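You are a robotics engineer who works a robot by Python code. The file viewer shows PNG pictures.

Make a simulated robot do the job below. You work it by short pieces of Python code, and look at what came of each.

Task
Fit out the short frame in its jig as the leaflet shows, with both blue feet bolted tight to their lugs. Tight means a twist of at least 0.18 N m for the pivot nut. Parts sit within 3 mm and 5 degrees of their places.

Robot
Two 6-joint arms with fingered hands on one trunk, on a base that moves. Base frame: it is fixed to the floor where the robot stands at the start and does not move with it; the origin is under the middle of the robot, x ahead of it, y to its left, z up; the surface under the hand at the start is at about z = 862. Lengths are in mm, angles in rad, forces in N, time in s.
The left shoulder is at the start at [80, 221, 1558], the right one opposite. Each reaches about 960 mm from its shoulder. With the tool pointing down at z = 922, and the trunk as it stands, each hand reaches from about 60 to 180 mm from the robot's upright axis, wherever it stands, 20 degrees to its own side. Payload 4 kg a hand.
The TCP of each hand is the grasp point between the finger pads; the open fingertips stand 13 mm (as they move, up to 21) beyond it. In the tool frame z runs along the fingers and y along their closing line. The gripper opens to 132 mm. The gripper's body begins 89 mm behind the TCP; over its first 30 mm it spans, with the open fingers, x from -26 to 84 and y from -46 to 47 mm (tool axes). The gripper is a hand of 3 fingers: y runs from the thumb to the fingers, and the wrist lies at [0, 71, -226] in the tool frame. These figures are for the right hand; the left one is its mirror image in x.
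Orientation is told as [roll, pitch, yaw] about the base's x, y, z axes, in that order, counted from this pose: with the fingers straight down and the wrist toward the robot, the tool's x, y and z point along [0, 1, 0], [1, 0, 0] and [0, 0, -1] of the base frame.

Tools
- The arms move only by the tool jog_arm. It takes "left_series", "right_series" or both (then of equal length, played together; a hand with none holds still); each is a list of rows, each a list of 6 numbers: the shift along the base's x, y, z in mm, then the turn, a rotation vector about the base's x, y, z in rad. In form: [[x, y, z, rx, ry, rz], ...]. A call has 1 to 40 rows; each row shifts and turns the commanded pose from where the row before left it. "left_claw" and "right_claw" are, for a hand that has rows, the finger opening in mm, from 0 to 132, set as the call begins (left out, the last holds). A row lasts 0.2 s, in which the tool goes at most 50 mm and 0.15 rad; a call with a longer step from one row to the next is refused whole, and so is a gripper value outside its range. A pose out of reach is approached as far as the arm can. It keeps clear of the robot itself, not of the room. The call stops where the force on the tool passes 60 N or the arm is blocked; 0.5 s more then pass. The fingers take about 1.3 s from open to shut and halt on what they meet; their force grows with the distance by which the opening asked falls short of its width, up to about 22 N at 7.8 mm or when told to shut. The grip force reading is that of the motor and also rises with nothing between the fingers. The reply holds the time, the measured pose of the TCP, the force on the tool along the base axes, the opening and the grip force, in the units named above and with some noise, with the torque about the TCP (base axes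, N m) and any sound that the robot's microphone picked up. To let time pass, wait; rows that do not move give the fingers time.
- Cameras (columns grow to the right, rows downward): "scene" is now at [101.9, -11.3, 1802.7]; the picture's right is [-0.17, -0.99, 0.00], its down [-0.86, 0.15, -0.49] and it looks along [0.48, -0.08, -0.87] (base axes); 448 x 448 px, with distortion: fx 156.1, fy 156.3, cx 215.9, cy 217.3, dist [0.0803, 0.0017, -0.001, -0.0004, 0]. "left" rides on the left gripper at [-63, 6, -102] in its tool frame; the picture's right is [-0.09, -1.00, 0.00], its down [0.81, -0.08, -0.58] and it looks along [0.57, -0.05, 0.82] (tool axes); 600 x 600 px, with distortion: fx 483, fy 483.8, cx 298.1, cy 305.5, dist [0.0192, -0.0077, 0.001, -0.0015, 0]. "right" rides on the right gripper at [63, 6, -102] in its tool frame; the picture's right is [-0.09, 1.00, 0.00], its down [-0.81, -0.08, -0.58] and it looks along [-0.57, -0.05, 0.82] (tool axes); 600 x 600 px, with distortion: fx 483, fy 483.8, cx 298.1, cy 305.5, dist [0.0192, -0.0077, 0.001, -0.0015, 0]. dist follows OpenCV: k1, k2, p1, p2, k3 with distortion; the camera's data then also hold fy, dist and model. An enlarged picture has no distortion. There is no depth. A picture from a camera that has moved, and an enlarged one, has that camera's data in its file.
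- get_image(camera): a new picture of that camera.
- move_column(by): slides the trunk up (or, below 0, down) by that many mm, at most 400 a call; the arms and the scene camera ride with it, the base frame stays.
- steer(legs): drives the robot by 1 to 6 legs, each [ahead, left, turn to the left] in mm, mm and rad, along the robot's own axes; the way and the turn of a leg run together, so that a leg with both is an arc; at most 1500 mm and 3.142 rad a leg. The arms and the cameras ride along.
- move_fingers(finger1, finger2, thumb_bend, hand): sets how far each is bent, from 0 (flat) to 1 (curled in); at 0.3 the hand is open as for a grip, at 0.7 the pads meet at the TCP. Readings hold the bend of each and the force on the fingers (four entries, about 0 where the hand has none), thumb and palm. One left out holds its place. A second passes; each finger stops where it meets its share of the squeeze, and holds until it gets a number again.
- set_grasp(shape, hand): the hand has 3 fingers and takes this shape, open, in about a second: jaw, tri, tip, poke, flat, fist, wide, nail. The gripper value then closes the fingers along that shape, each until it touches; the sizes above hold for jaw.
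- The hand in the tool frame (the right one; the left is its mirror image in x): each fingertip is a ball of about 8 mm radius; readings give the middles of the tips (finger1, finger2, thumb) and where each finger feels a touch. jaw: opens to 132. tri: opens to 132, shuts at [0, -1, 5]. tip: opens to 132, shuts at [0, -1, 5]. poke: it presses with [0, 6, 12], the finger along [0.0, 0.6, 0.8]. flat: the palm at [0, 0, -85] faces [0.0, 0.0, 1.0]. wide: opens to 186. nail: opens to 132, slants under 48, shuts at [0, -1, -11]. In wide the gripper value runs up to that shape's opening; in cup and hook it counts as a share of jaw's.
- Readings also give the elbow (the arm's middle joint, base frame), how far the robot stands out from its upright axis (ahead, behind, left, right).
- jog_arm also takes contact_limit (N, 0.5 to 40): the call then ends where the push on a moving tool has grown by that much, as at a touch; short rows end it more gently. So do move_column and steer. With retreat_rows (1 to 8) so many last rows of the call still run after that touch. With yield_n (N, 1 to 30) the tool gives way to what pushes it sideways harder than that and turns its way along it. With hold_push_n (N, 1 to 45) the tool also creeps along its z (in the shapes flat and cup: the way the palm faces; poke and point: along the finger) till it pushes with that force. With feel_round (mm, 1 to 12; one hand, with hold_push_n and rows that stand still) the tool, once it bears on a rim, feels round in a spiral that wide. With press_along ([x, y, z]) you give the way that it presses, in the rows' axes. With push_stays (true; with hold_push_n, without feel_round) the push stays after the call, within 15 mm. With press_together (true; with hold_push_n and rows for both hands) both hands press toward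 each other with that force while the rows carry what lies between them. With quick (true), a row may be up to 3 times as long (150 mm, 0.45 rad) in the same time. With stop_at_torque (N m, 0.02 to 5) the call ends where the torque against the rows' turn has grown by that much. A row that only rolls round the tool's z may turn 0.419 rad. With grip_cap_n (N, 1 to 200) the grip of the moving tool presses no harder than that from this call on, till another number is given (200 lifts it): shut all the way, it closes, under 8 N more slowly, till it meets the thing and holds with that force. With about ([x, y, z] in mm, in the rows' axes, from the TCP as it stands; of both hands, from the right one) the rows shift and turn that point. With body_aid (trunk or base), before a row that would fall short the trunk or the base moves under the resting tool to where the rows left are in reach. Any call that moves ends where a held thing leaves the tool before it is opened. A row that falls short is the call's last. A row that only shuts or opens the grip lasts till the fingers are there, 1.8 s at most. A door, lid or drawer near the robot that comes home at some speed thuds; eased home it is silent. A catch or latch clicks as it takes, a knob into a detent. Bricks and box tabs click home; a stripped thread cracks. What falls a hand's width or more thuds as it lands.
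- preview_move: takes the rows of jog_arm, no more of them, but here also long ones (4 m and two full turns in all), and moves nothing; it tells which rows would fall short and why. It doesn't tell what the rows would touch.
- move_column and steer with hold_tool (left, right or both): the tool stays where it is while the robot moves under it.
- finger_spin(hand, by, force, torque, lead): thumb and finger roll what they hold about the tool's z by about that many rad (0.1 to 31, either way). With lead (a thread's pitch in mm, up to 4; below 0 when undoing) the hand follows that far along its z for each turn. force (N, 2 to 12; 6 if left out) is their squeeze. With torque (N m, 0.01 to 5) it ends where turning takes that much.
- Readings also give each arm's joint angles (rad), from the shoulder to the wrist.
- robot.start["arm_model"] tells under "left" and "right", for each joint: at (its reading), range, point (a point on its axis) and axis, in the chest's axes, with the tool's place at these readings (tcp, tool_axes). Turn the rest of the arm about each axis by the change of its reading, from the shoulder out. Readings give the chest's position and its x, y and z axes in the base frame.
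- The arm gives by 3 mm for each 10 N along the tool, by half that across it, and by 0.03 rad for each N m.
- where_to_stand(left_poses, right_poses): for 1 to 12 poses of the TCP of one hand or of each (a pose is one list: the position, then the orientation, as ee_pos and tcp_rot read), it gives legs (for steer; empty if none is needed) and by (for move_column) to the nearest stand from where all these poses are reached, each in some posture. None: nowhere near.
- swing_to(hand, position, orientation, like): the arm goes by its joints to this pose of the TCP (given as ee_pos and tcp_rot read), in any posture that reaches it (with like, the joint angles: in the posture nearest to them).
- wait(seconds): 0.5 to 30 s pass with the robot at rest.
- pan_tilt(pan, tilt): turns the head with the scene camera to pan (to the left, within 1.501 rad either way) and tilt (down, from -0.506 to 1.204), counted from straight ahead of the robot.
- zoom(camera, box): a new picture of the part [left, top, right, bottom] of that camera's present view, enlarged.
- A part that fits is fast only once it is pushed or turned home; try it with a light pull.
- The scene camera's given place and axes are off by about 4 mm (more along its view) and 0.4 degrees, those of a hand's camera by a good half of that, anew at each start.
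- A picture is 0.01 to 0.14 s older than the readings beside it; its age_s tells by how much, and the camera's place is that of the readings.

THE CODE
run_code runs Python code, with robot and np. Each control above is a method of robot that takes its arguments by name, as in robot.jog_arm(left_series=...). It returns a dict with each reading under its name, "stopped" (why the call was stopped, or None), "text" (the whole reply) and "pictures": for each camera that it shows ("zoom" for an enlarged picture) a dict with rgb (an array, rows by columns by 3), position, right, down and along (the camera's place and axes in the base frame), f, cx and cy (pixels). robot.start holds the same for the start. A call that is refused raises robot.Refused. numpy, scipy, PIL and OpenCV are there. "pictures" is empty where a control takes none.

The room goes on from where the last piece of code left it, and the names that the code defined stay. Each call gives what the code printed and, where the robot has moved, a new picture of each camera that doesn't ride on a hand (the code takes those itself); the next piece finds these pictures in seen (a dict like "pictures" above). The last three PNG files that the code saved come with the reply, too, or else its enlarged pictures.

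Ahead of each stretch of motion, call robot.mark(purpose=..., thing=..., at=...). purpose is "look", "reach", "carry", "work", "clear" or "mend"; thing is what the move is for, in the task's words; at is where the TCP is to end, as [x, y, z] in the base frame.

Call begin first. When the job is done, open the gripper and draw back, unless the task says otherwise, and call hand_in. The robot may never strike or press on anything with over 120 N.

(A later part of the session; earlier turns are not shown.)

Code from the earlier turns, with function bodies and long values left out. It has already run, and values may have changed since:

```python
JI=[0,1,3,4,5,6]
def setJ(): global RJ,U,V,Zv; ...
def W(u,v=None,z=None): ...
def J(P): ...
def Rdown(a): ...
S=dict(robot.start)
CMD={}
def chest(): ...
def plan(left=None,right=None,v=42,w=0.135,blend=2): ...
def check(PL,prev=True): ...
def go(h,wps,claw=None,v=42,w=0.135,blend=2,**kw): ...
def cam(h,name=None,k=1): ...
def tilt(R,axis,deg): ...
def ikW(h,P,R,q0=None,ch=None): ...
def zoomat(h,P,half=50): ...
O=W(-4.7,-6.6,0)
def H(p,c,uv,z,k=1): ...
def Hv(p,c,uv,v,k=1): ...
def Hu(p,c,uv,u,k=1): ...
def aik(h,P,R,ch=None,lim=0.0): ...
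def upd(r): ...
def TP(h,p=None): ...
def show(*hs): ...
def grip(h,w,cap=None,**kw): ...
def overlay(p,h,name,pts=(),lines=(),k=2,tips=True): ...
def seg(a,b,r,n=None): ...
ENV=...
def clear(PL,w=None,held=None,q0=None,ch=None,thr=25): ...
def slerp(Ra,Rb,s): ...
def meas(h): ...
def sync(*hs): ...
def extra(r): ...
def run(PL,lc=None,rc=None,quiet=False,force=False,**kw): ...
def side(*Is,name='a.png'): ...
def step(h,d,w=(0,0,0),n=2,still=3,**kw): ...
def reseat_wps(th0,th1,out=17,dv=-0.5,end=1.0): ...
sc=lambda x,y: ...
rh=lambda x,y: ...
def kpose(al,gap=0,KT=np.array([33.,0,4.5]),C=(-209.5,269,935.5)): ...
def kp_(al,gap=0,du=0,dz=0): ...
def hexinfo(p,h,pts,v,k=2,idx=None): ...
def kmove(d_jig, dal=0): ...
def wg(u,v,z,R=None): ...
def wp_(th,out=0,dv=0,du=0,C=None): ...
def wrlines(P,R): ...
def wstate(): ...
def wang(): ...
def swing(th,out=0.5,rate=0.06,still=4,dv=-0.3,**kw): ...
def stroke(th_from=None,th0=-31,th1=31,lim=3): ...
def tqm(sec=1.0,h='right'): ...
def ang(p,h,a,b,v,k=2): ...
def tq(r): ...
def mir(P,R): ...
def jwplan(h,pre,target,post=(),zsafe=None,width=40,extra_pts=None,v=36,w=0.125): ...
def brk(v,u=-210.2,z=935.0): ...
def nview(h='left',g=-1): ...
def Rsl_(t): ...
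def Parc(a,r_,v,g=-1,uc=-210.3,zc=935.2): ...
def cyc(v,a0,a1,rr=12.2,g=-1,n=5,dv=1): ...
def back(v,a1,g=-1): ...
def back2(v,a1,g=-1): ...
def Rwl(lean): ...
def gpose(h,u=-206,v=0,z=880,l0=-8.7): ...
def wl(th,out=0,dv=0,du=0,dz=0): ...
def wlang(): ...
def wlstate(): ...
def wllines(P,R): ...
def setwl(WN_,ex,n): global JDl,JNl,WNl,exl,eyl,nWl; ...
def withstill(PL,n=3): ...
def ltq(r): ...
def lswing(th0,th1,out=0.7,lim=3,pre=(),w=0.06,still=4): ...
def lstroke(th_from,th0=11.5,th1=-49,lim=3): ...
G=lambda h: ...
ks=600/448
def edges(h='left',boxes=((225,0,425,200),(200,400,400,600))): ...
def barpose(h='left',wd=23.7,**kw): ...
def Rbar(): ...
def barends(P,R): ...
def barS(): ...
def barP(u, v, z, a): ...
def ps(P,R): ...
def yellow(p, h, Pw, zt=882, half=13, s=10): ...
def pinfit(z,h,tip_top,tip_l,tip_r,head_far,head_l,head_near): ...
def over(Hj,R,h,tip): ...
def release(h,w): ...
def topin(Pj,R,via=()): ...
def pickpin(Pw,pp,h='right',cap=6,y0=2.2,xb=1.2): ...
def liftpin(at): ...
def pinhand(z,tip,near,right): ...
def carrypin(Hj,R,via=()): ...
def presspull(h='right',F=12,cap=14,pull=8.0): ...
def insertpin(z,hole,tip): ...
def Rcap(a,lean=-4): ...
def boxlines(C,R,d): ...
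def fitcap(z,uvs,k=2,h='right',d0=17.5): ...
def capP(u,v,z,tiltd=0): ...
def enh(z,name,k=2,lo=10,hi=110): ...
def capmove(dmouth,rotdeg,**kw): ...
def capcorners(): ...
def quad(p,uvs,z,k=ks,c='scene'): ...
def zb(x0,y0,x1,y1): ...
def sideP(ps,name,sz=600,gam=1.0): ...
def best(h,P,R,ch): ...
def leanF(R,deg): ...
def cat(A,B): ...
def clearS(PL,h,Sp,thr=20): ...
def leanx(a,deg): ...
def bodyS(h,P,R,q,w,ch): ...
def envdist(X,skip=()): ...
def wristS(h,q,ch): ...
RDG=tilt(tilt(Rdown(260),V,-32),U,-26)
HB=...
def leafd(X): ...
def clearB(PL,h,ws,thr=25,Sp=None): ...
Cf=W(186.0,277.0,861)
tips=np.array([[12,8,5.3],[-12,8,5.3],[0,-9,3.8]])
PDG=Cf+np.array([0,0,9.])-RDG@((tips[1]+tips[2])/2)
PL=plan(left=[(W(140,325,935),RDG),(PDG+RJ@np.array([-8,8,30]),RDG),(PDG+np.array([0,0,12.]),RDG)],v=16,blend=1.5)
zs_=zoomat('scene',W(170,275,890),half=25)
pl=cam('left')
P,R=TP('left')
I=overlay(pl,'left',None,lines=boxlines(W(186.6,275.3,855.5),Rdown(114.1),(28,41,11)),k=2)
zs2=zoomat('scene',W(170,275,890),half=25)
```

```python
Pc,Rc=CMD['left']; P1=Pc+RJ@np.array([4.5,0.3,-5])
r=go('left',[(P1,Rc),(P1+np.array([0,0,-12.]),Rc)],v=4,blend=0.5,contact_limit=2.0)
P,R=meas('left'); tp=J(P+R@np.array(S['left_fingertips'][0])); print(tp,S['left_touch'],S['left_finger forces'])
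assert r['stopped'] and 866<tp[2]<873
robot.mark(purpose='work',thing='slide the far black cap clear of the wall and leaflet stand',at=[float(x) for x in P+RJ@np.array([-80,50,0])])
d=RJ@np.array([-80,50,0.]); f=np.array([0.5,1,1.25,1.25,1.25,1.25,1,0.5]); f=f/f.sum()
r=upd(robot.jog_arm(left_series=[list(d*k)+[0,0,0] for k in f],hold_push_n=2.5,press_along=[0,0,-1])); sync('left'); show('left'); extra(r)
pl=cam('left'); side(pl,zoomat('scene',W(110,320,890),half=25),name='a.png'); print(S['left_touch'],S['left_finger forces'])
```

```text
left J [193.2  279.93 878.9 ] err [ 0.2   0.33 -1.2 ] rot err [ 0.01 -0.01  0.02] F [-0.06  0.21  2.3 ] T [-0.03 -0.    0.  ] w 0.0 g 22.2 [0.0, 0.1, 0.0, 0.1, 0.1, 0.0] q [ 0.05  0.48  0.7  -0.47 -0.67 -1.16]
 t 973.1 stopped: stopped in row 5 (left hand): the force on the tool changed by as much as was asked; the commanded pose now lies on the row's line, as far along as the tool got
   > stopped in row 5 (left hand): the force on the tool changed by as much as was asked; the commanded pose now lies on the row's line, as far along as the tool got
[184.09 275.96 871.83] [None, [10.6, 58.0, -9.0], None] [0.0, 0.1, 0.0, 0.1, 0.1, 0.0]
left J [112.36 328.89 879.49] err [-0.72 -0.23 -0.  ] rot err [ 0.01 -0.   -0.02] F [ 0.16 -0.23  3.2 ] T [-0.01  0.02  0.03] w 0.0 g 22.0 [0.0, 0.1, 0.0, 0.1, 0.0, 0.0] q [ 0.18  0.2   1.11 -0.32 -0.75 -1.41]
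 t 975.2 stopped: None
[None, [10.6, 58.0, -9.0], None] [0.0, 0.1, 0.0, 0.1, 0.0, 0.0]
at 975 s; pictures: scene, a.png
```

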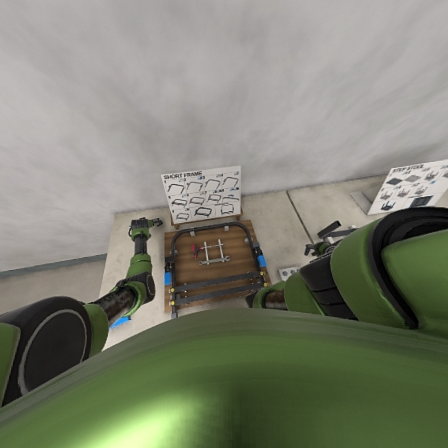

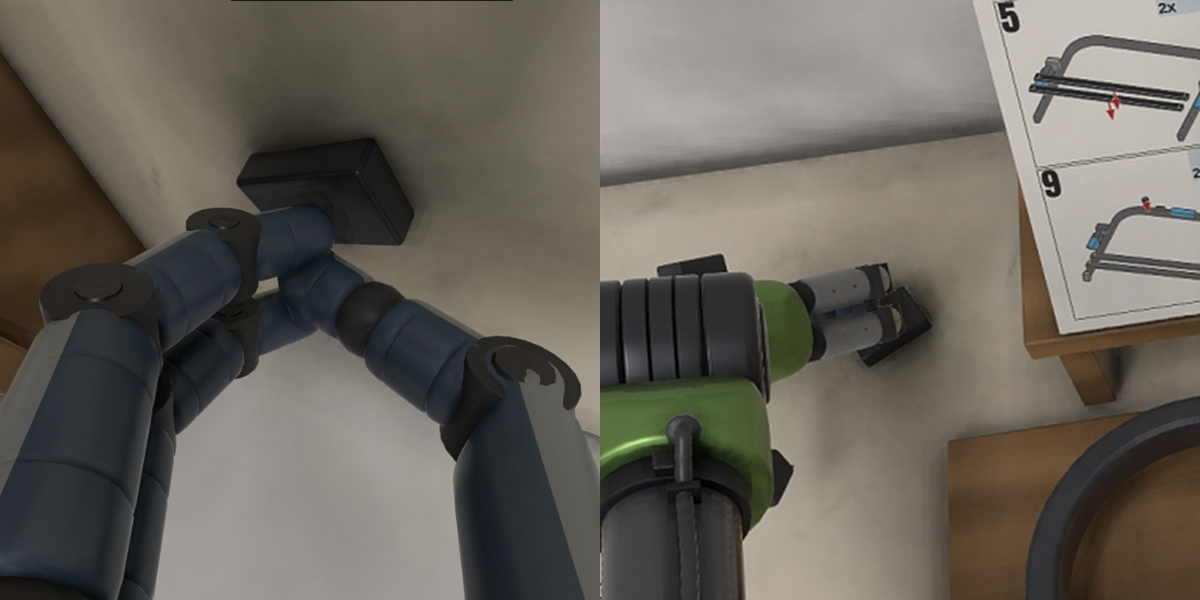

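```python
A_=H(pl,'left',(236,181),860.5); B_=H(pl,'left',(359,170),860.5); C_=H(pl,'left',(404,245),860.5)
print(A_,B_,C_,np.linalg.norm(A_-B_),np.linalg.norm(C_-B_)); cc=(A_+C_)/2; ld=np.degrees(np.arctan2(*(B_-A_)[[1,0]])); print(cc,ld,np.degrees(np.arctan2(*(C_-B_)[[1,0]])))
aF=ld+90; RPF=Rcap(aF,-1.5)
Pc,Rc=CMD['left']
PL=plan(left=[(Pc+np.array([0,0,22.]),Rc),(W(cc[0],cc[1]+3,905),slerp(Rc,RPF,0.55)),(W(cc[0],cc[1],885),RPF)],v=14,w=0.13,blend=1.5)
check(PL); clearB(PL,'left',40,thr=30)
q=[q for q in aik('left',W(cc[0],cc[1],865),RPF) if q[5]<0][0]; print(q[JI],{n:int(x) for n,x in envdist(bodyS('left',W(cc[0],cc[1],865),RPF,q,40,chest())).items() if x<60})
```

```text
[106.2  299.99 860.5 ] [ 86.59 334.37 860.5 ] [110.33 347.59 860.5 ] 39.58115065119717 27.16671328220928
[108.26 323.79 860.5 ] 119.69774534671201 29.120630052317726
left 13 rows; end q [ 0.04  0.38  0.95 -0.42 -0.77 -2.45] min margin 0.56@12 max err 0.000 dq 0.12
every row is in reach
left fingertips at the last pose, as now bent (base frame): [[925.0, 223.0, 881.0], [941.0, 205.0, 881.0], [936.0, 216.0, 883.0]]
left near: {'table': (6, 0)}
[ 0.04  0.42  0.84 -0.46 -0.7  -2.39] {'table': 0, 'board': 38, 'shelf': 48, 'leaflet': 35}
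at 975 s; pictures: scene
```

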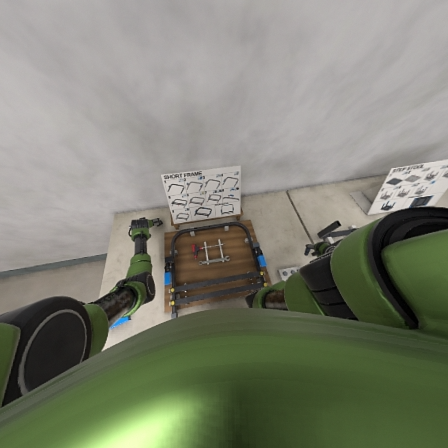

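```python
robot.mark(purpose='reach',thing='far black cap',at=[float(x) for x in W(cc[0],cc[1],865)])
Pc,Rc=CMD['left']
r=go('left',[(Pc+np.array([0,0,18.]),Rc)],v=18,blend=0.05,quiet=True)
PL=plan(left=[(W(cc[0],cc[1]+3,905),slerp(Rc,RPF,0.55)),(W(cc[0],cc[1],883),RPF)],v=14,w=0.135,blend=1.5)
r=run(PL,lc=40)
pl=cam('left'); print(S['left_fingertips'])
zF2=zoomat('left',W(cc[0],cc[1],858),half=120); overlay(zF2,'left','a.png',k=2)
```

```text
left J [107.39 323.92 881.45] err [-0.88  0.13 -1.55] rot err [ 0.04 -0.02  0.05] F [0.33 0.14 0.1 ] T [-0.03  0.02  0.01] w 40.1 g 0.0 [0.0, 0.0, 0.0, 0.1, 0.0, 0.0] q [ 0.04  0.37  0.98 -0.42 -0.78 -2.45]
 t 978.3 stopped: None
[[-11.8, 27.7, 4.9], [11.8, 28.1, 5.3], [-0.2, -29.0, 4.0]]
at 978 s; pictures: scene, a.png
```

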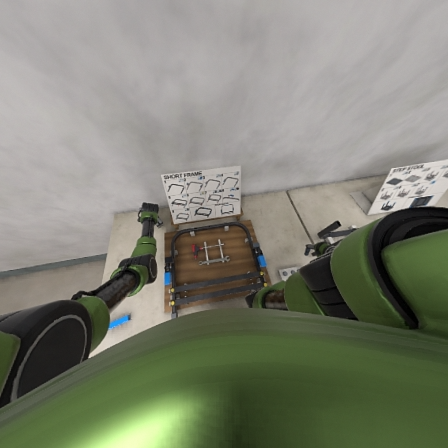

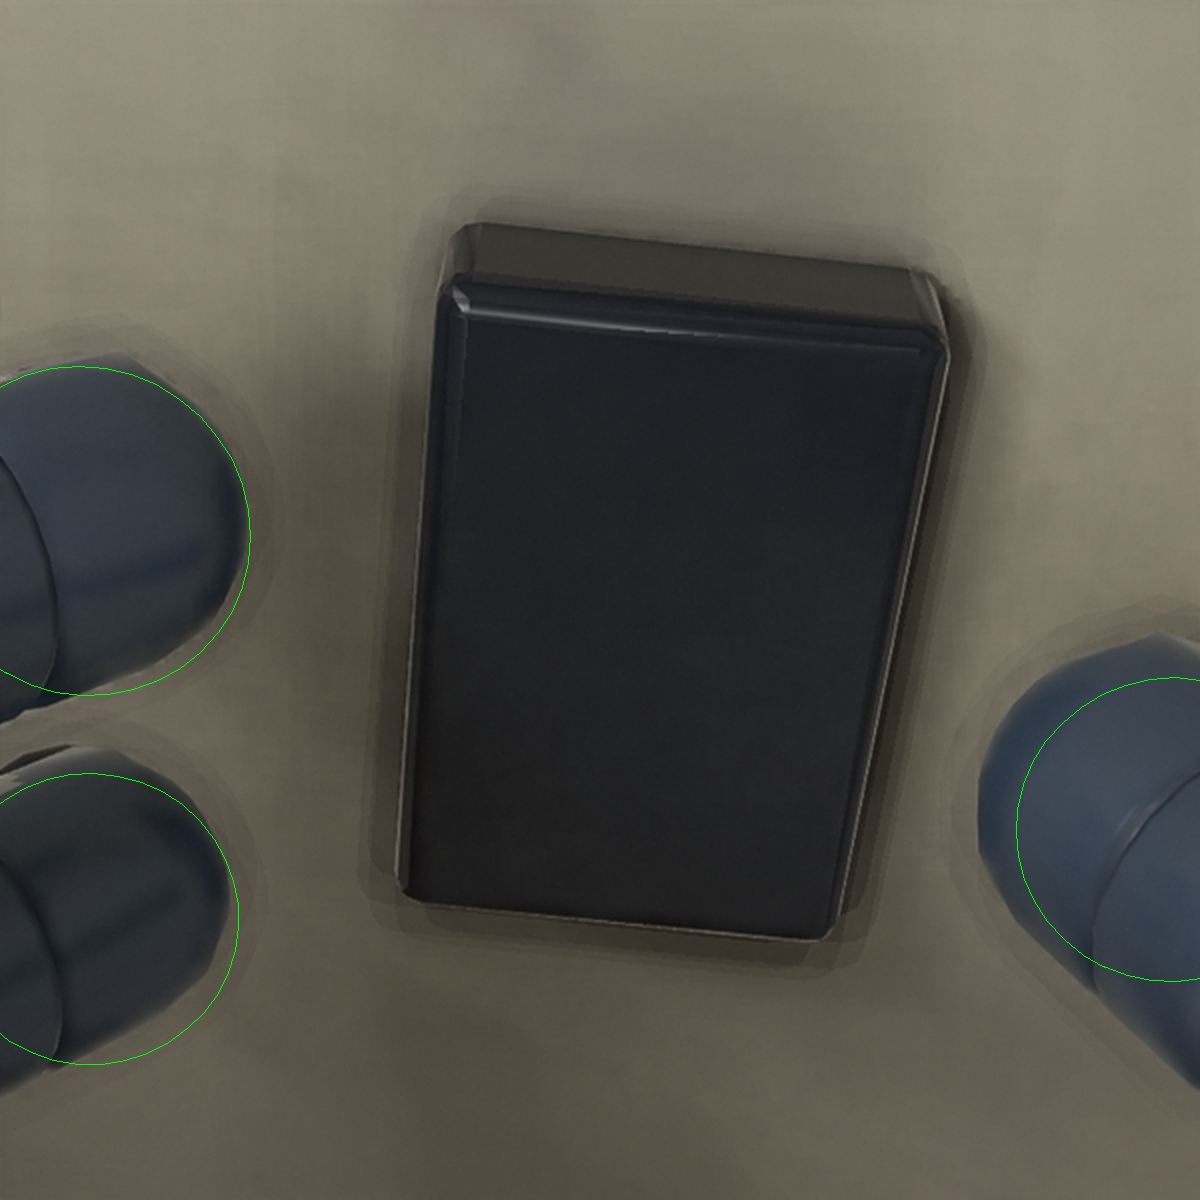

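```python
Y=quad(zF2,[(438,278),(950,333),(833,941),(399,898)],859.7,k=2,c='left')
P,R=TP('left',zF2); ct=(W(Y.mean(0))-P)@R; e=(Y[0]-Y[3]+Y[1]-Y[2])@RJ.T@R; yaw=np.degrees(np.arctan2(e[1],-e[0])); print(ct,'yaw in tool',yaw)
Pc,Rc=CMD['left']; dxy=W(Y.mean(0))-P; dxy[2]=0
P1=Pc+dxy+Rc@np.array([0.8,-0.6,0])
assert np.linalg.norm(dxy)<5 and abs(yaw)<4
r=go('left',[(P1+np.array([0,0,-8.]),Rc),(P1+np.array([0,0,-24.]),Rc)],v=5,blend=0.5,contact_limit=2.0)
print(meas('left')[0][2],S['left_touch'])
assert r['stopped'] and meas('left')[0][2]<868
r=grip('left',0,cap=10,hold_push_n=1.5); print(S['left_touch']); sync('left')
zG2=zoomat('left',TP('left')[0]+np.array([0,0,-5.]),half=120); overlay(zG2,'left','a.png',k=2)
```

```text
[[86.8, 335.1], [110.9, 348.6], [130.7, 313.5], [106.7, 300.0]] c [108.8 324.3 859.7] sides [27.6, 40.3, 27.6, 40.3] long dir -150.8
[ 0.36 -1.97 21.7 ] yaw in tool -0.2790580187748575
left J [111.18 324.53 863.82] err [ 0.09  0.33 -0.69] rot err [0.08 0.   0.04] F [-0.89  0.16  2.2 ] T [ 0.02 -0.02 -0.05] w 40.1 g 0.1 [0.0, 0.0, 0.1, 0.0, 1.8, 0.0] q [ 0.04  0.4   0.88 -0.46 -0.71 -2.4 ]
 t 980.1 stopped: stopped in row 6 (left hand): the force on the tool changed by as much as was asked; the commanded pose now lies on the row's line, as far along as the tool got
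   > stopped in row 6 (left hand): the force on the tool changed by as much as was asked; the commanded pose now lies on the row's line, as far along as the tool got
864.5080375592303 [None, None, [-1.7, -31.5, 13.9]]
left J [110.5  324.66 863.58] err [-0.59  0.47 -0.93] rot err [0.05 0.13 0.06] F [-0.05 -0.3   0.  ] T [-0.   -0.02  0.  ] w 25.0 g 9.4 [4.5, 4.7, 0.1, 0.0, 9.6, 0.0] q [ 0.04  0.4   0.87 -0.45 -0.71 -2.4 ]
 t 981.5 stopped: None
   tips [[-12.0, 21.1, 5.3], [11.7, 19.5, 5.1], [-0.4, -21.0, 4.2]]
[[-12.3, 14.4, 4.9], [11.8, 13.4, 4.7], [0.0, -13.9, 4.2]]
at 982 s; pictures: scene, a.png
```

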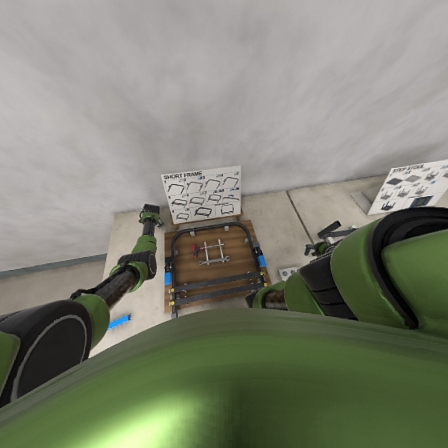

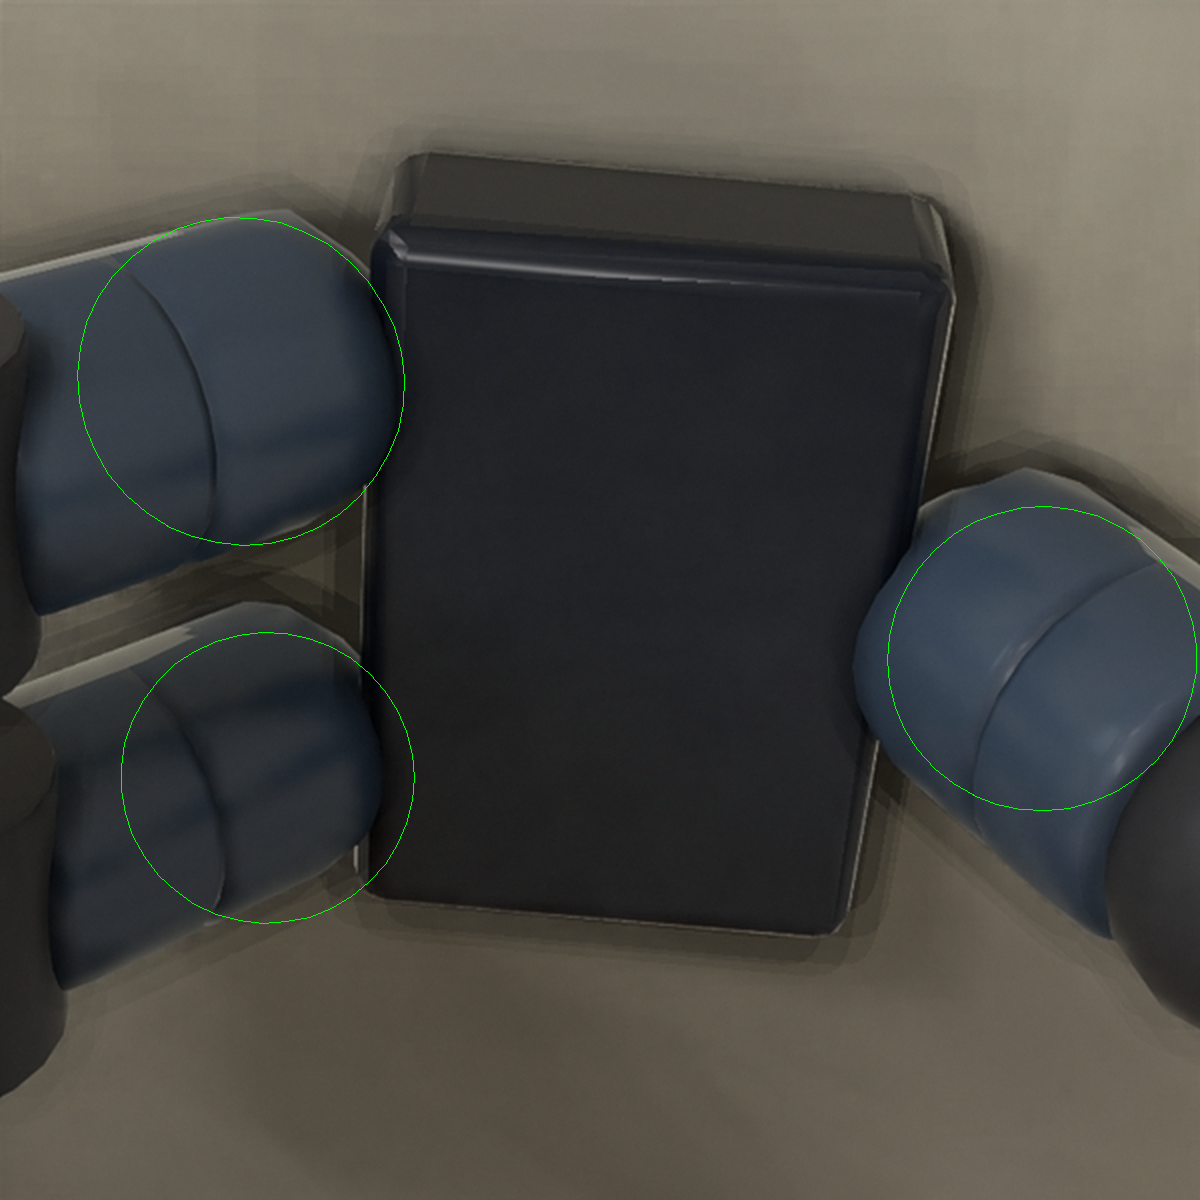

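```python
RB=Rcap(180,-1.5); Pc,Rc=CMD['left']; j=J(Pc)
A=plan(left=[(Pc+np.array([0,0,16.]),Rc)],v=8,blend=0.05)
CMDs=CMD['left']; CMD['left']=(Pc+np.array([0,0,16.]),Rc)
B=plan(left=[(W(j[0]-15,j[1]+5,920),Rc),(W(-10,320,995),Rcap(205,-1.5)),(W(-100,200,1010),Rcap(200,-1.5)),(W(-170,-215,1000),RB),(W(-175.6,-243.4,995),RB),(W(-175.6,-243.4,982),RB)],v=45,blend=1.5)
CMD['left']=CMDs
PL=cat(A,B); check(PL); clearB(PL,'left',28,thr=40,Sp=np.array(seg([-14,0,6],[14,0,6],15))); clear(PL)
```

```text
left 22 rows; end q [-1.19  0.5   1.06 -0.63 -1.33 -1.87] min margin 0.29@6 max err 0.000 dq 0.22
every row is in reach
left fingertips at the last pose, as now bent (base frame): [[730.0, -384.0, 978.0], [735.0, -408.0, 978.0], [773.0, -389.0, 978.0]]
left near: {'table': (-7, 0), 'legR': (39, 22), 'boxR': (3, 22), 'lugR': (16, 22), 'footR': (39, 22), 'earR': (21, 22), 'leaflet': (34, 0)}
left near: {'table': (0, 0), 'boxR': (11, 22), 'lugR': (22, 22), 'earR': (21, 22)}
arm-arm min 49 at row 22 of 22
at 982 s; pictures: scene
```

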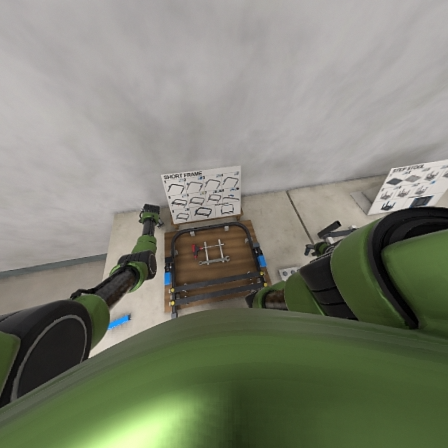

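```python
robot.mark(purpose='carry',thing='black cap to the right lug box',at=[float(x) for x in W(-175.6,-243.4,962)])
r=run(PL)
pl=cam('left'); zB=zoomat('left',W(-175.6,-240,968),half=120); side(pl,zG2,name='a.png'); enh(zB,'b.png',k=2,lo=5,hi=170)
```

```text
left J [-176.85 -243.2   982.05] err [-1.25  0.2   0.05] rot err [ 0.12 -0.03  0.03] F [0.97 0.34 0.5 ] T [-0.03  0.02  0.01] w 25.2 g 9.7 [4.2, 4.7, 0.0, 0.0, 8.9, 0.1] q [-1.2   0.49  1.09 -0.64 -1.35 -1.87]
 t 986.5 stopped: None
at 986 s; pictures: scene, a.png, b.png
```

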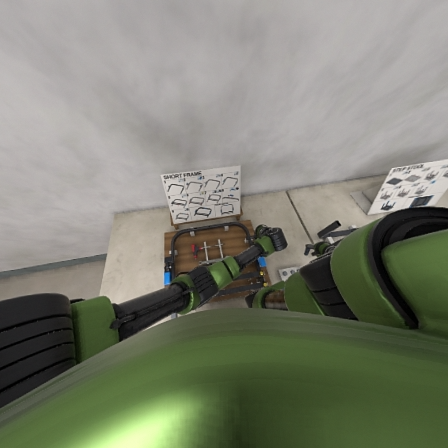

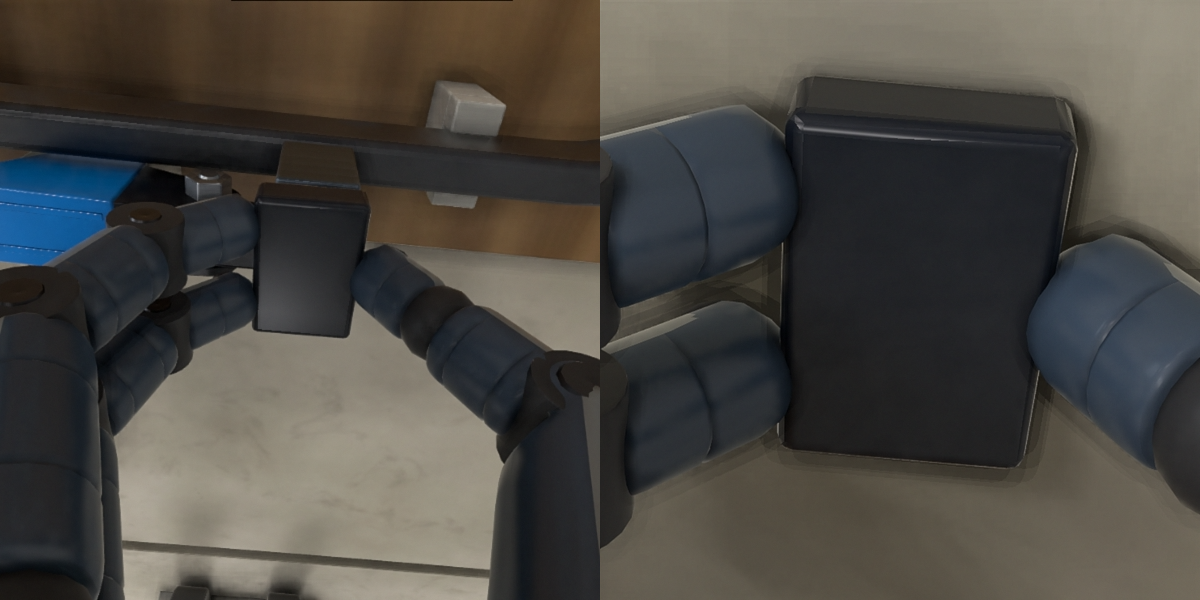

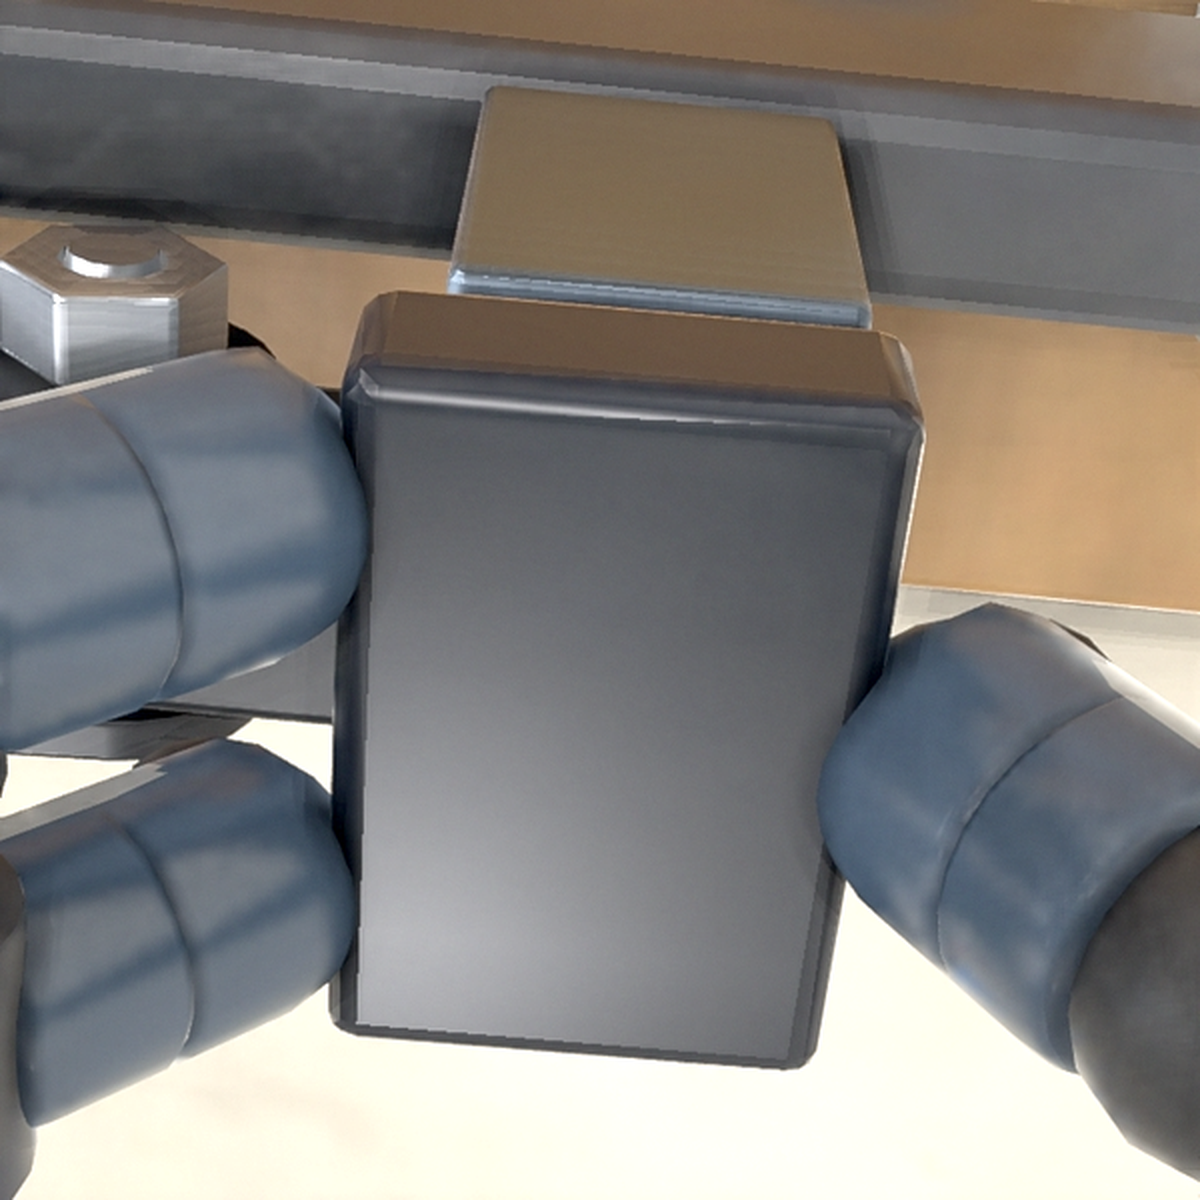

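```python
P,R=TP('left',zB); print(J(P),(R[:,1]@RJ),(R[:,2]@RJ))
zc_=P[2]-13.8
for dz in (0,0.8):
    a=H(zB,'left',(364,290),zc_+dz,2); b=H(zB,'left',(908,336),zc_+dz,2); print('cap bottom',a,b,(a+b)/2,np.linalg.norm(a-b).round(1))
Y=quad(zB,[(344,358),(925,410),(812,1071),(329,1030)],zc_+9.7,k=2,c='left')
for zt in (955.5,956.5):
    a=H(zB,'left',(451,266),zt,2); b=H(zB,'left',(872,302),zt,2); print(zt,a,b,np.linalg.norm(a-b).round(1),(a+b)/2)
print('box foot',H(zB,'left',(487,86),921,2),H(zB,'left',(832,119),921,2))
print('tube edge',H(zB,'left',(0,208),920,2),H(zB,'left',(1200,333),920,2))
```

```text
[-176.85 -243.2   982.05] [-1.   -0.    0.03] [-0.03  0.   -1.  ]
cap bottom [-191.6  -222.27  968.25] [-163.97 -221.88  968.25] [-177.78 -222.08  968.25] 27.6
cap bottom [-191.54 -221.97  969.05] [-164.09 -221.58  969.05] [-177.81 -221.77  969.05] 27.4
   [[-191.6, -222.0], [-164.0, -221.7], [-163.4, -261.9], [-190.9, -262.1]] c [-177.5 -241.9  977.9] sides [27.6, 40.2, 27.5, 40.2] long dir -179.6
955.5 [-187.86 -225.29  955.5 ] [-164.33 -224.97  955.5 ] 23.5 [-176.1  -225.13  955.5 ]
956.5 [-187.82 -224.92  956.5 ] [-164.47 -224.61  956.5 ] 23.4 [-176.14 -224.76  956.5 ]
box foot [-187.77 -225.34  921.  ] [-164.39 -225.23  921.  ]
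tube edge [-221.22 -237.42  920.  ] [-135.97 -237.89  920.  ]
at 986 s; pictures: none, as the robot has not moved
```

```python
Pc,Rc=CMD['left']; R1=tilt(Rc,Zv,-0.9); P1=Pc+RJ@np.array([1.4,-1.1,-5])
r=go('left',[(P1,R1),(P1+np.array([0,0,-18.]),R1)],v=3,blend=0.5,contact_limit=3)
print(meas('left')[0][2],S['left_touch'])
zB2=zoomat('left',W(-175.6,-240,958),half=120); enh(zB2,'b.png',k=2,lo=5,hi=170)
```

```text
left J [-174.64 -246.59  972.1 ] err [-0.16 -0.17  0.1 ] rot err [0.02 0.02 0.02] F [-1.26  0.32  1.2 ] T [-0.03  0.02 -0.02] w 25.7 g 10.0 [4.8, 5.4, 0.0, 0.0, 9.3, 0.0] q [-1.19  0.5   1.04 -0.64 -1.31 -1.87]
 t 988.3 stopped: stopped in row 7 (left hand): the force on the tool changed by as much as was asked; the commanded pose now lies on the row's line, as far along as the tool got
   > stopped in row 7 (left hand): the force on the tool changed by as much as was asked; the commanded pose now lies on the row's line, as far along as the tool got
971.9997904061947 [[-11.8, 13.9, 3.4], [10.3, 13.4, 5.0], [0.6, -14.7, 3.4]]
at 988 s; pictures: scene, b.png
```

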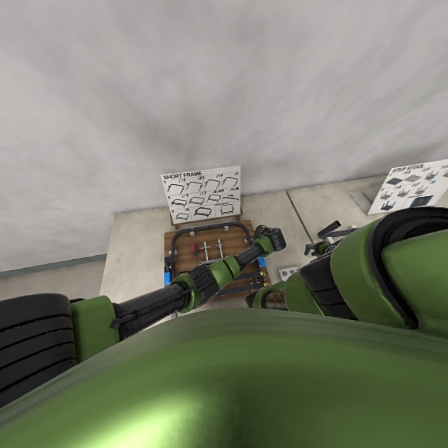

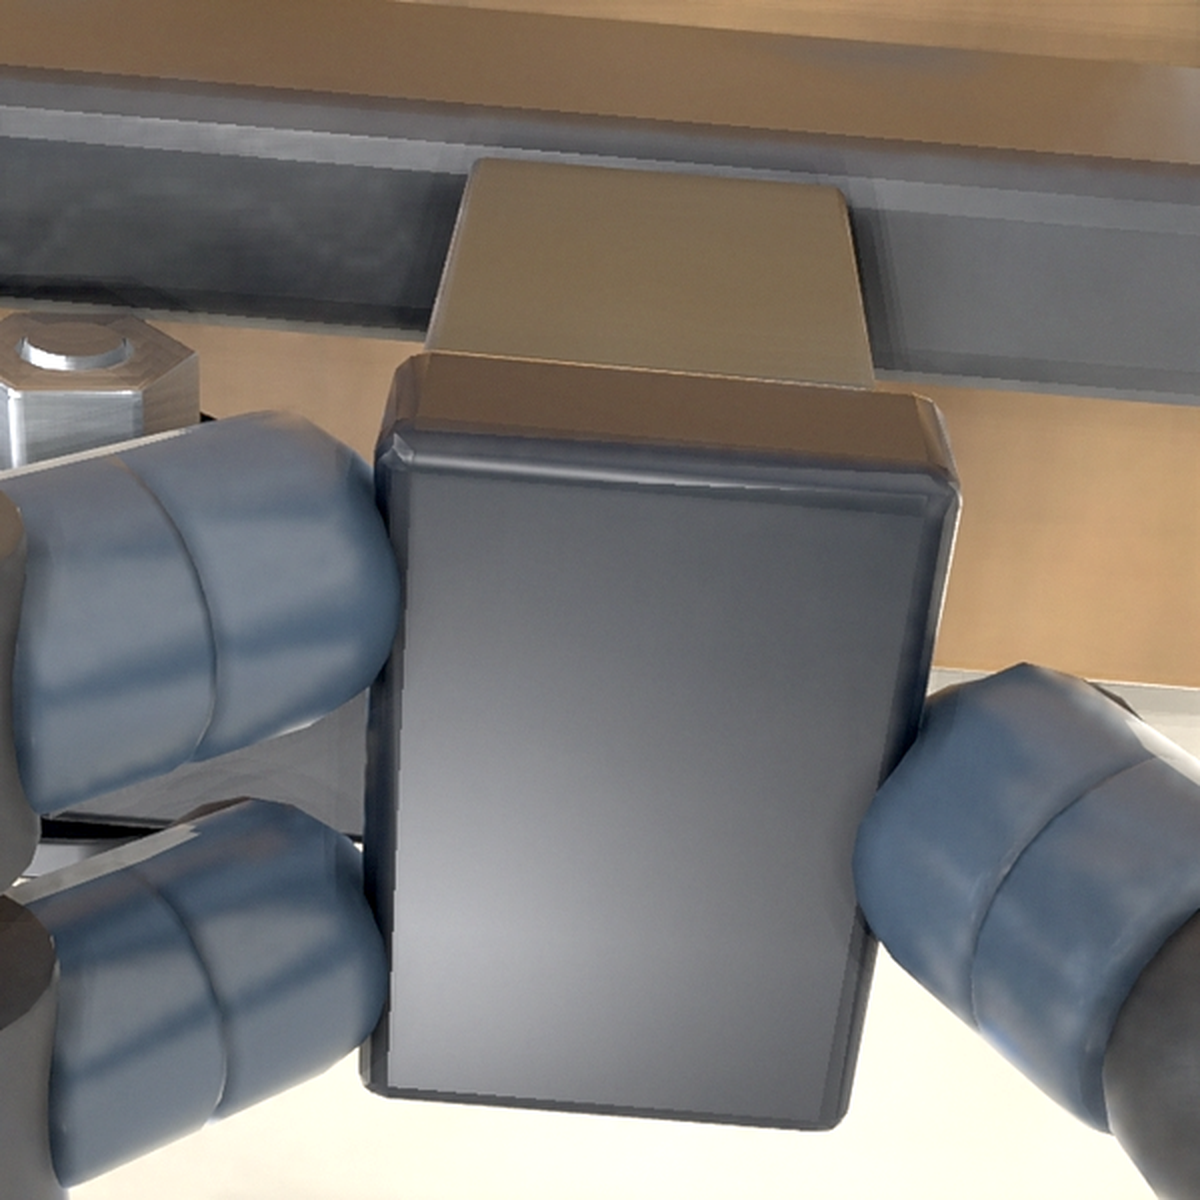

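```python
for off in (0,1.4):
    a=H(zB2,'left',(398,352),956.7+off,2); b=H(zB2,'left',(941,398),956.7+off,2); print('cap bottom',a,b,(a+b)/2,np.linalg.norm(a-b).round(1))
    f1=H(zB2,'left',(473,156),921+off,2); f2=H(zB2,'left',(843,187),921+off,2); print(' foot',f1,f2,(f1+f2)/2,np.linalg.norm(f1-f2).round(1))
    vv=(f1[1]+f2[1])/2; s1=Hv(zB2,'left',(425,350),vv,2); s2=Hv(zB2,'left',(875,389),vv,2); print(' sides',s1,s2,(s1+s2)/2,np.linalg.norm(s1-s2).round(1))
    quad(zB2,[(378,420),(963,472),(846,1132),(360,1092)],966.4+off,k=2,c='left')
print('tube edge',H(zB2,'left',(0,298),920,2),H(zB2,'left',(1200,401),920,2))
```

```text
cap bottom [-189.31 -226.18  956.7 ] [-161.35 -226.2   956.7 ] [-175.33 -226.19  956.7 ] 28.0
 foot [-188.19 -226.55  921.  ] [-164.61 -226.52  921.  ] [-176.4  -226.53  921.  ] 23.6
 sides [-188.05 -226.53  955.18] [-164.63 -226.53  955.36] [-176.34 -226.53  955.27] 23.4
   [[-189.3, -225.9], [-161.1, -226.1], [-161.3, -266.8], [-189.4, -266.7]] c [-175.3 -246.4  966.4] sides [28.2, 40.7, 28.1, 40.8] long dir 179.8
cap bottom [-189.18 -225.64  958.1 ] [-161.54 -225.67  958.1 ] [-175.36 -225.66  958.1 ] 27.6
 foot [-188.1  -226.13  922.4 ] [-164.73 -226.1   922.4 ] [-176.42 -226.12  922.4 ] 23.4
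 sides [-187.96 -226.12  956.27] [-164.75 -226.12  956.45] [-176.36 -226.12  956.36] 23.2
   [[-189.1, -225.3], [-161.3, -225.5], [-161.5, -265.7], [-189.3, -265.6]] c [-175.3 -245.5  967.8] sides [27.8, 40.2, 27.7, 40.3] long dir 179.8
tube edge [-219.26 -238.8   920.  ] [-138.89 -238.95  920.  ]
at 988 s; pictures: none, as the robot has not moved
```

```python
robot.mark(purpose='work',thing='press black cap onto the right lug box',at=[float(x) for x in W(-176,-244,962)])
r=step('left',[-1.05,1.75,0],n=3,still=4,hold_push_n=3.5,press_along=[0,0,-1]); show('left'); print(meas('left')[0][2],S['left_touch'])
zB3=zoomat('left',W(-175.6,-240,958),half=120); enh(zB3,'b.png',k=2,lo=5,hi=170)
```

```text
left meanF [-0.04 -0.31  0.13] fingers [4.2, 5.1, 0.0, 0.1, 8.6, 0.0] T [-0.01  0.01  0.01]
right meanF [-0.1   0.12 -0.18] fingers [0.0, 0.0, 0.0, 0.0, 0.1, 0.1] T [ 0.01 -0.    0.01]
  t 990.1 None
left J [-176.48 -243.69  966.67] err [-0.33 -0.22  0.69] rot err [-0.01 -0.01 -0.05] F [-1.56  0.38 -0.6 ] T [-0.01  0.01  0.01] w 23.9 g 9.9 [4.2, 5.1, 0.0, 0.1, 8.6, 0.0] q [-1.19  0.5   1.03 -0.64 -1.29 -1.86]
 t 990.1 stopped: None
965.985116685707 [[-11.7, 14.0, 4.9], [10.1, 14.0, 5.6], [0.2, -15.3, 4.6]]
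at 990 s; pictures: scene, b.png
```

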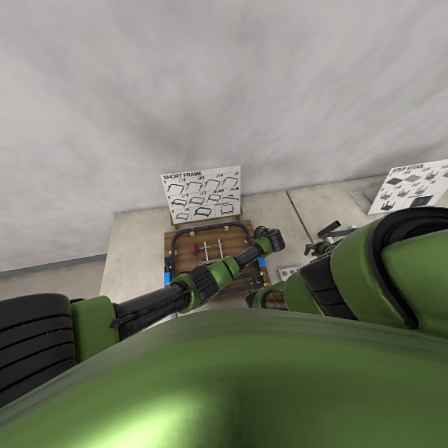

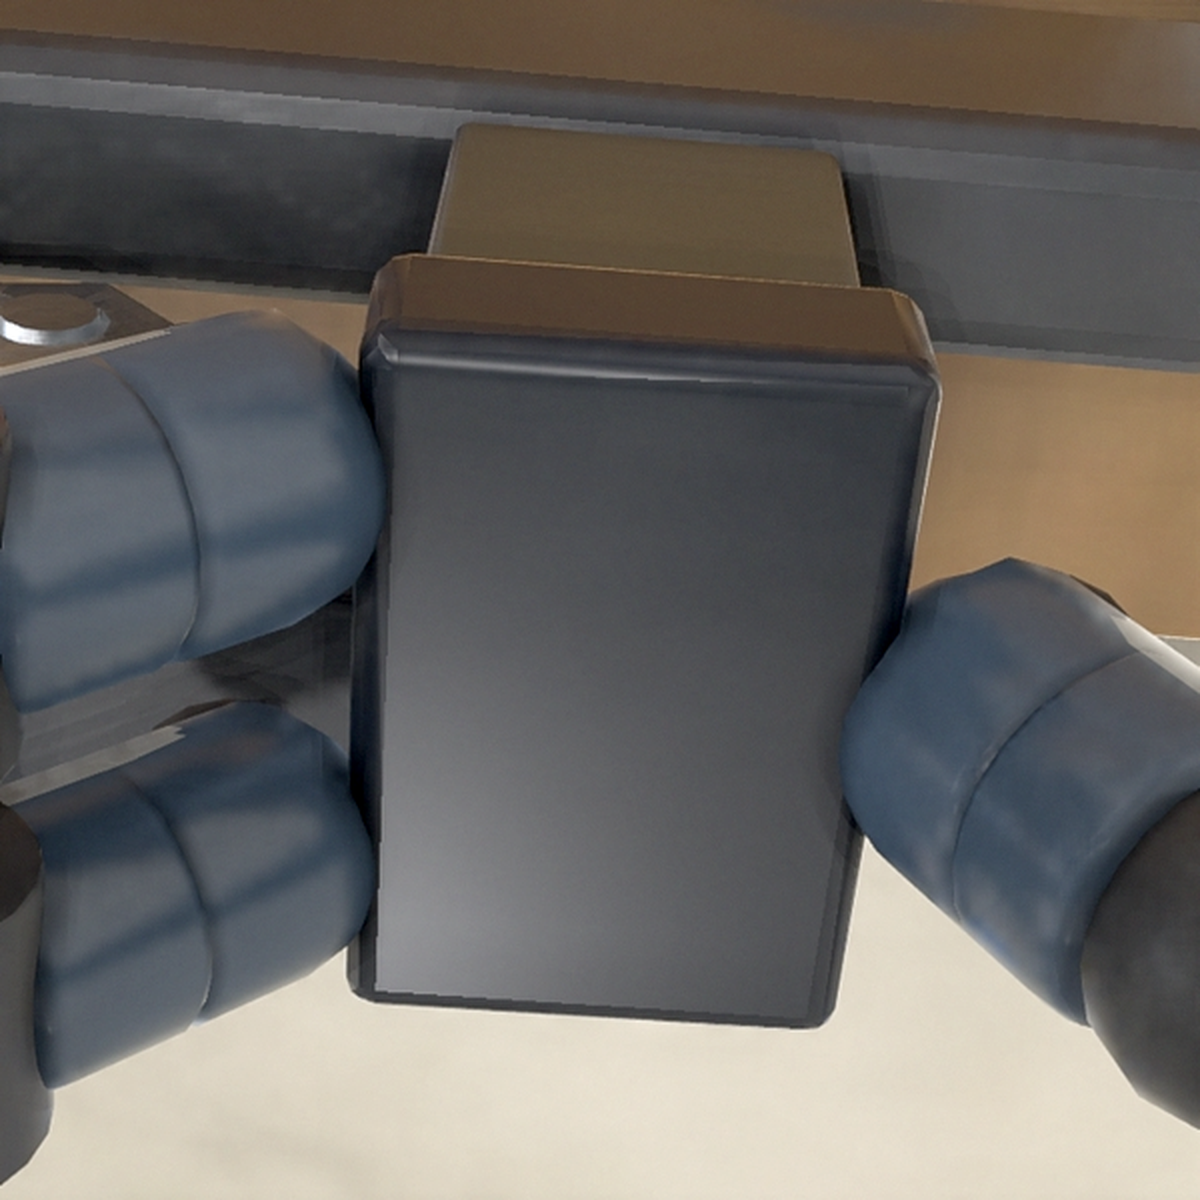

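```python
r=upd(robot.jog_arm(left_series=[[0]*6]*5,hold_push_n=9,grip_cap_n=12)); sync('left'); show('left'); extra(r); z0=meas('left')[0][2]; print(S['left_touch'])
ok='snap' in r['text'] or 'click' in r['text']
if ok:
    r=step('left',[0,0,7.5],n=2,still=3); print(z0,meas('left')[0][2])
zB4=zoomat('left',W(-175.6,-240,958),half=120); side(zB3,zB4,name='b.png')
```

```text
left J [-175.5  -244.6   961.72] err [-0.73 -0.27 -0.44] rot err [ 0.01  0.05 -0.07] F [-1.05  2.11  7.6 ] T [-0.   -0.01  0.01] w 25.1 g 12.3 [6.1, 7.4, 0.0, 0.0, 12.6, 0.0] q [-1.19  0.5   1.01 -0.64 -1.28 -1.85]
 t 991.3 stopped: None
   > left_mean force: [-0.41, 0.82, 5.68]
   > right_mean force: [0.2, -0.06, -0.05]
   > heard: snap
[[-11.1, 13.9, 3.9], [11.5, 14.2, 3.8], [0.5, -14.0, 3.9]]
left meanF [ 1.61 -1.17 -4.22] fingers [4.6, 5.6, 0.1, 0.0, 11.5, 0.0] T [ 0.01 -0.04  0.  ]
right meanF [-0.33 -0.26  0.28] fingers [0.0, 0.0, 0.0, 0.0, 0.1, 0.0] T [ 0.03 -0.02  0.05]
  t 992.5 None
962.1583884777529 964.1385396361052
at 993 s; pictures: scene, b.png
```

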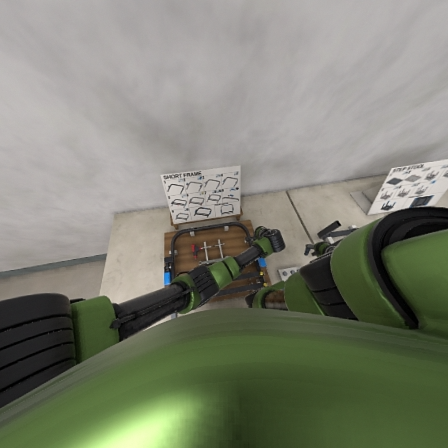

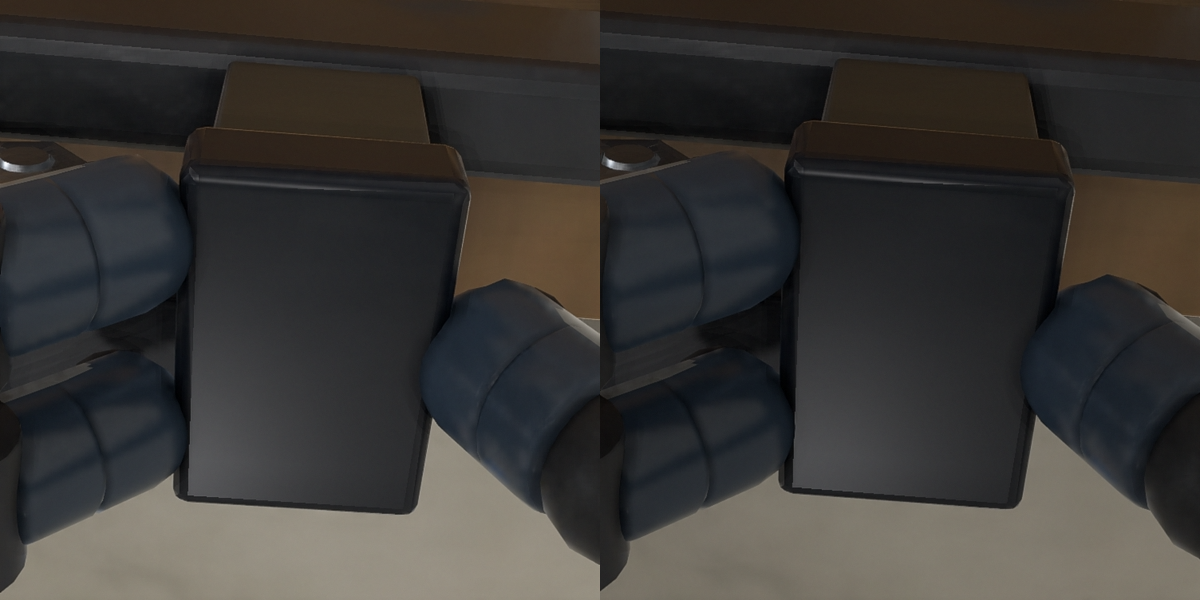

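```python
pl=cam('left'); P,R=TP('left',pl)
L=[]
for y in range(-80,1,10): L.append([P+R@np.array([0,y,z]) for z in(-70,20)])
for z in range(-70,21,10): L.append([P+R@np.array([0,y,z]) for y in np.linspace(-80,0,9)])
zz=robot.zoom(camera='left',box=[300,200,600,500])['pictures']['zoom']
overlay(zz,'left','a.png',lines=L,k=2); print(S['left_fingertips'])
side(zoomat('right',P+R@np.array([0,0,-40]),half=130),zoomat('scene',P+R@np.array([0,0,-40]),half=25),name='b.png')
```

```text
[[-11.6, 20.4, 3.3], [12.3, 19.2, 5.2], [-0.5, -20.3, 3.8]]
at 993 s; pictures: a.png, b.png
```

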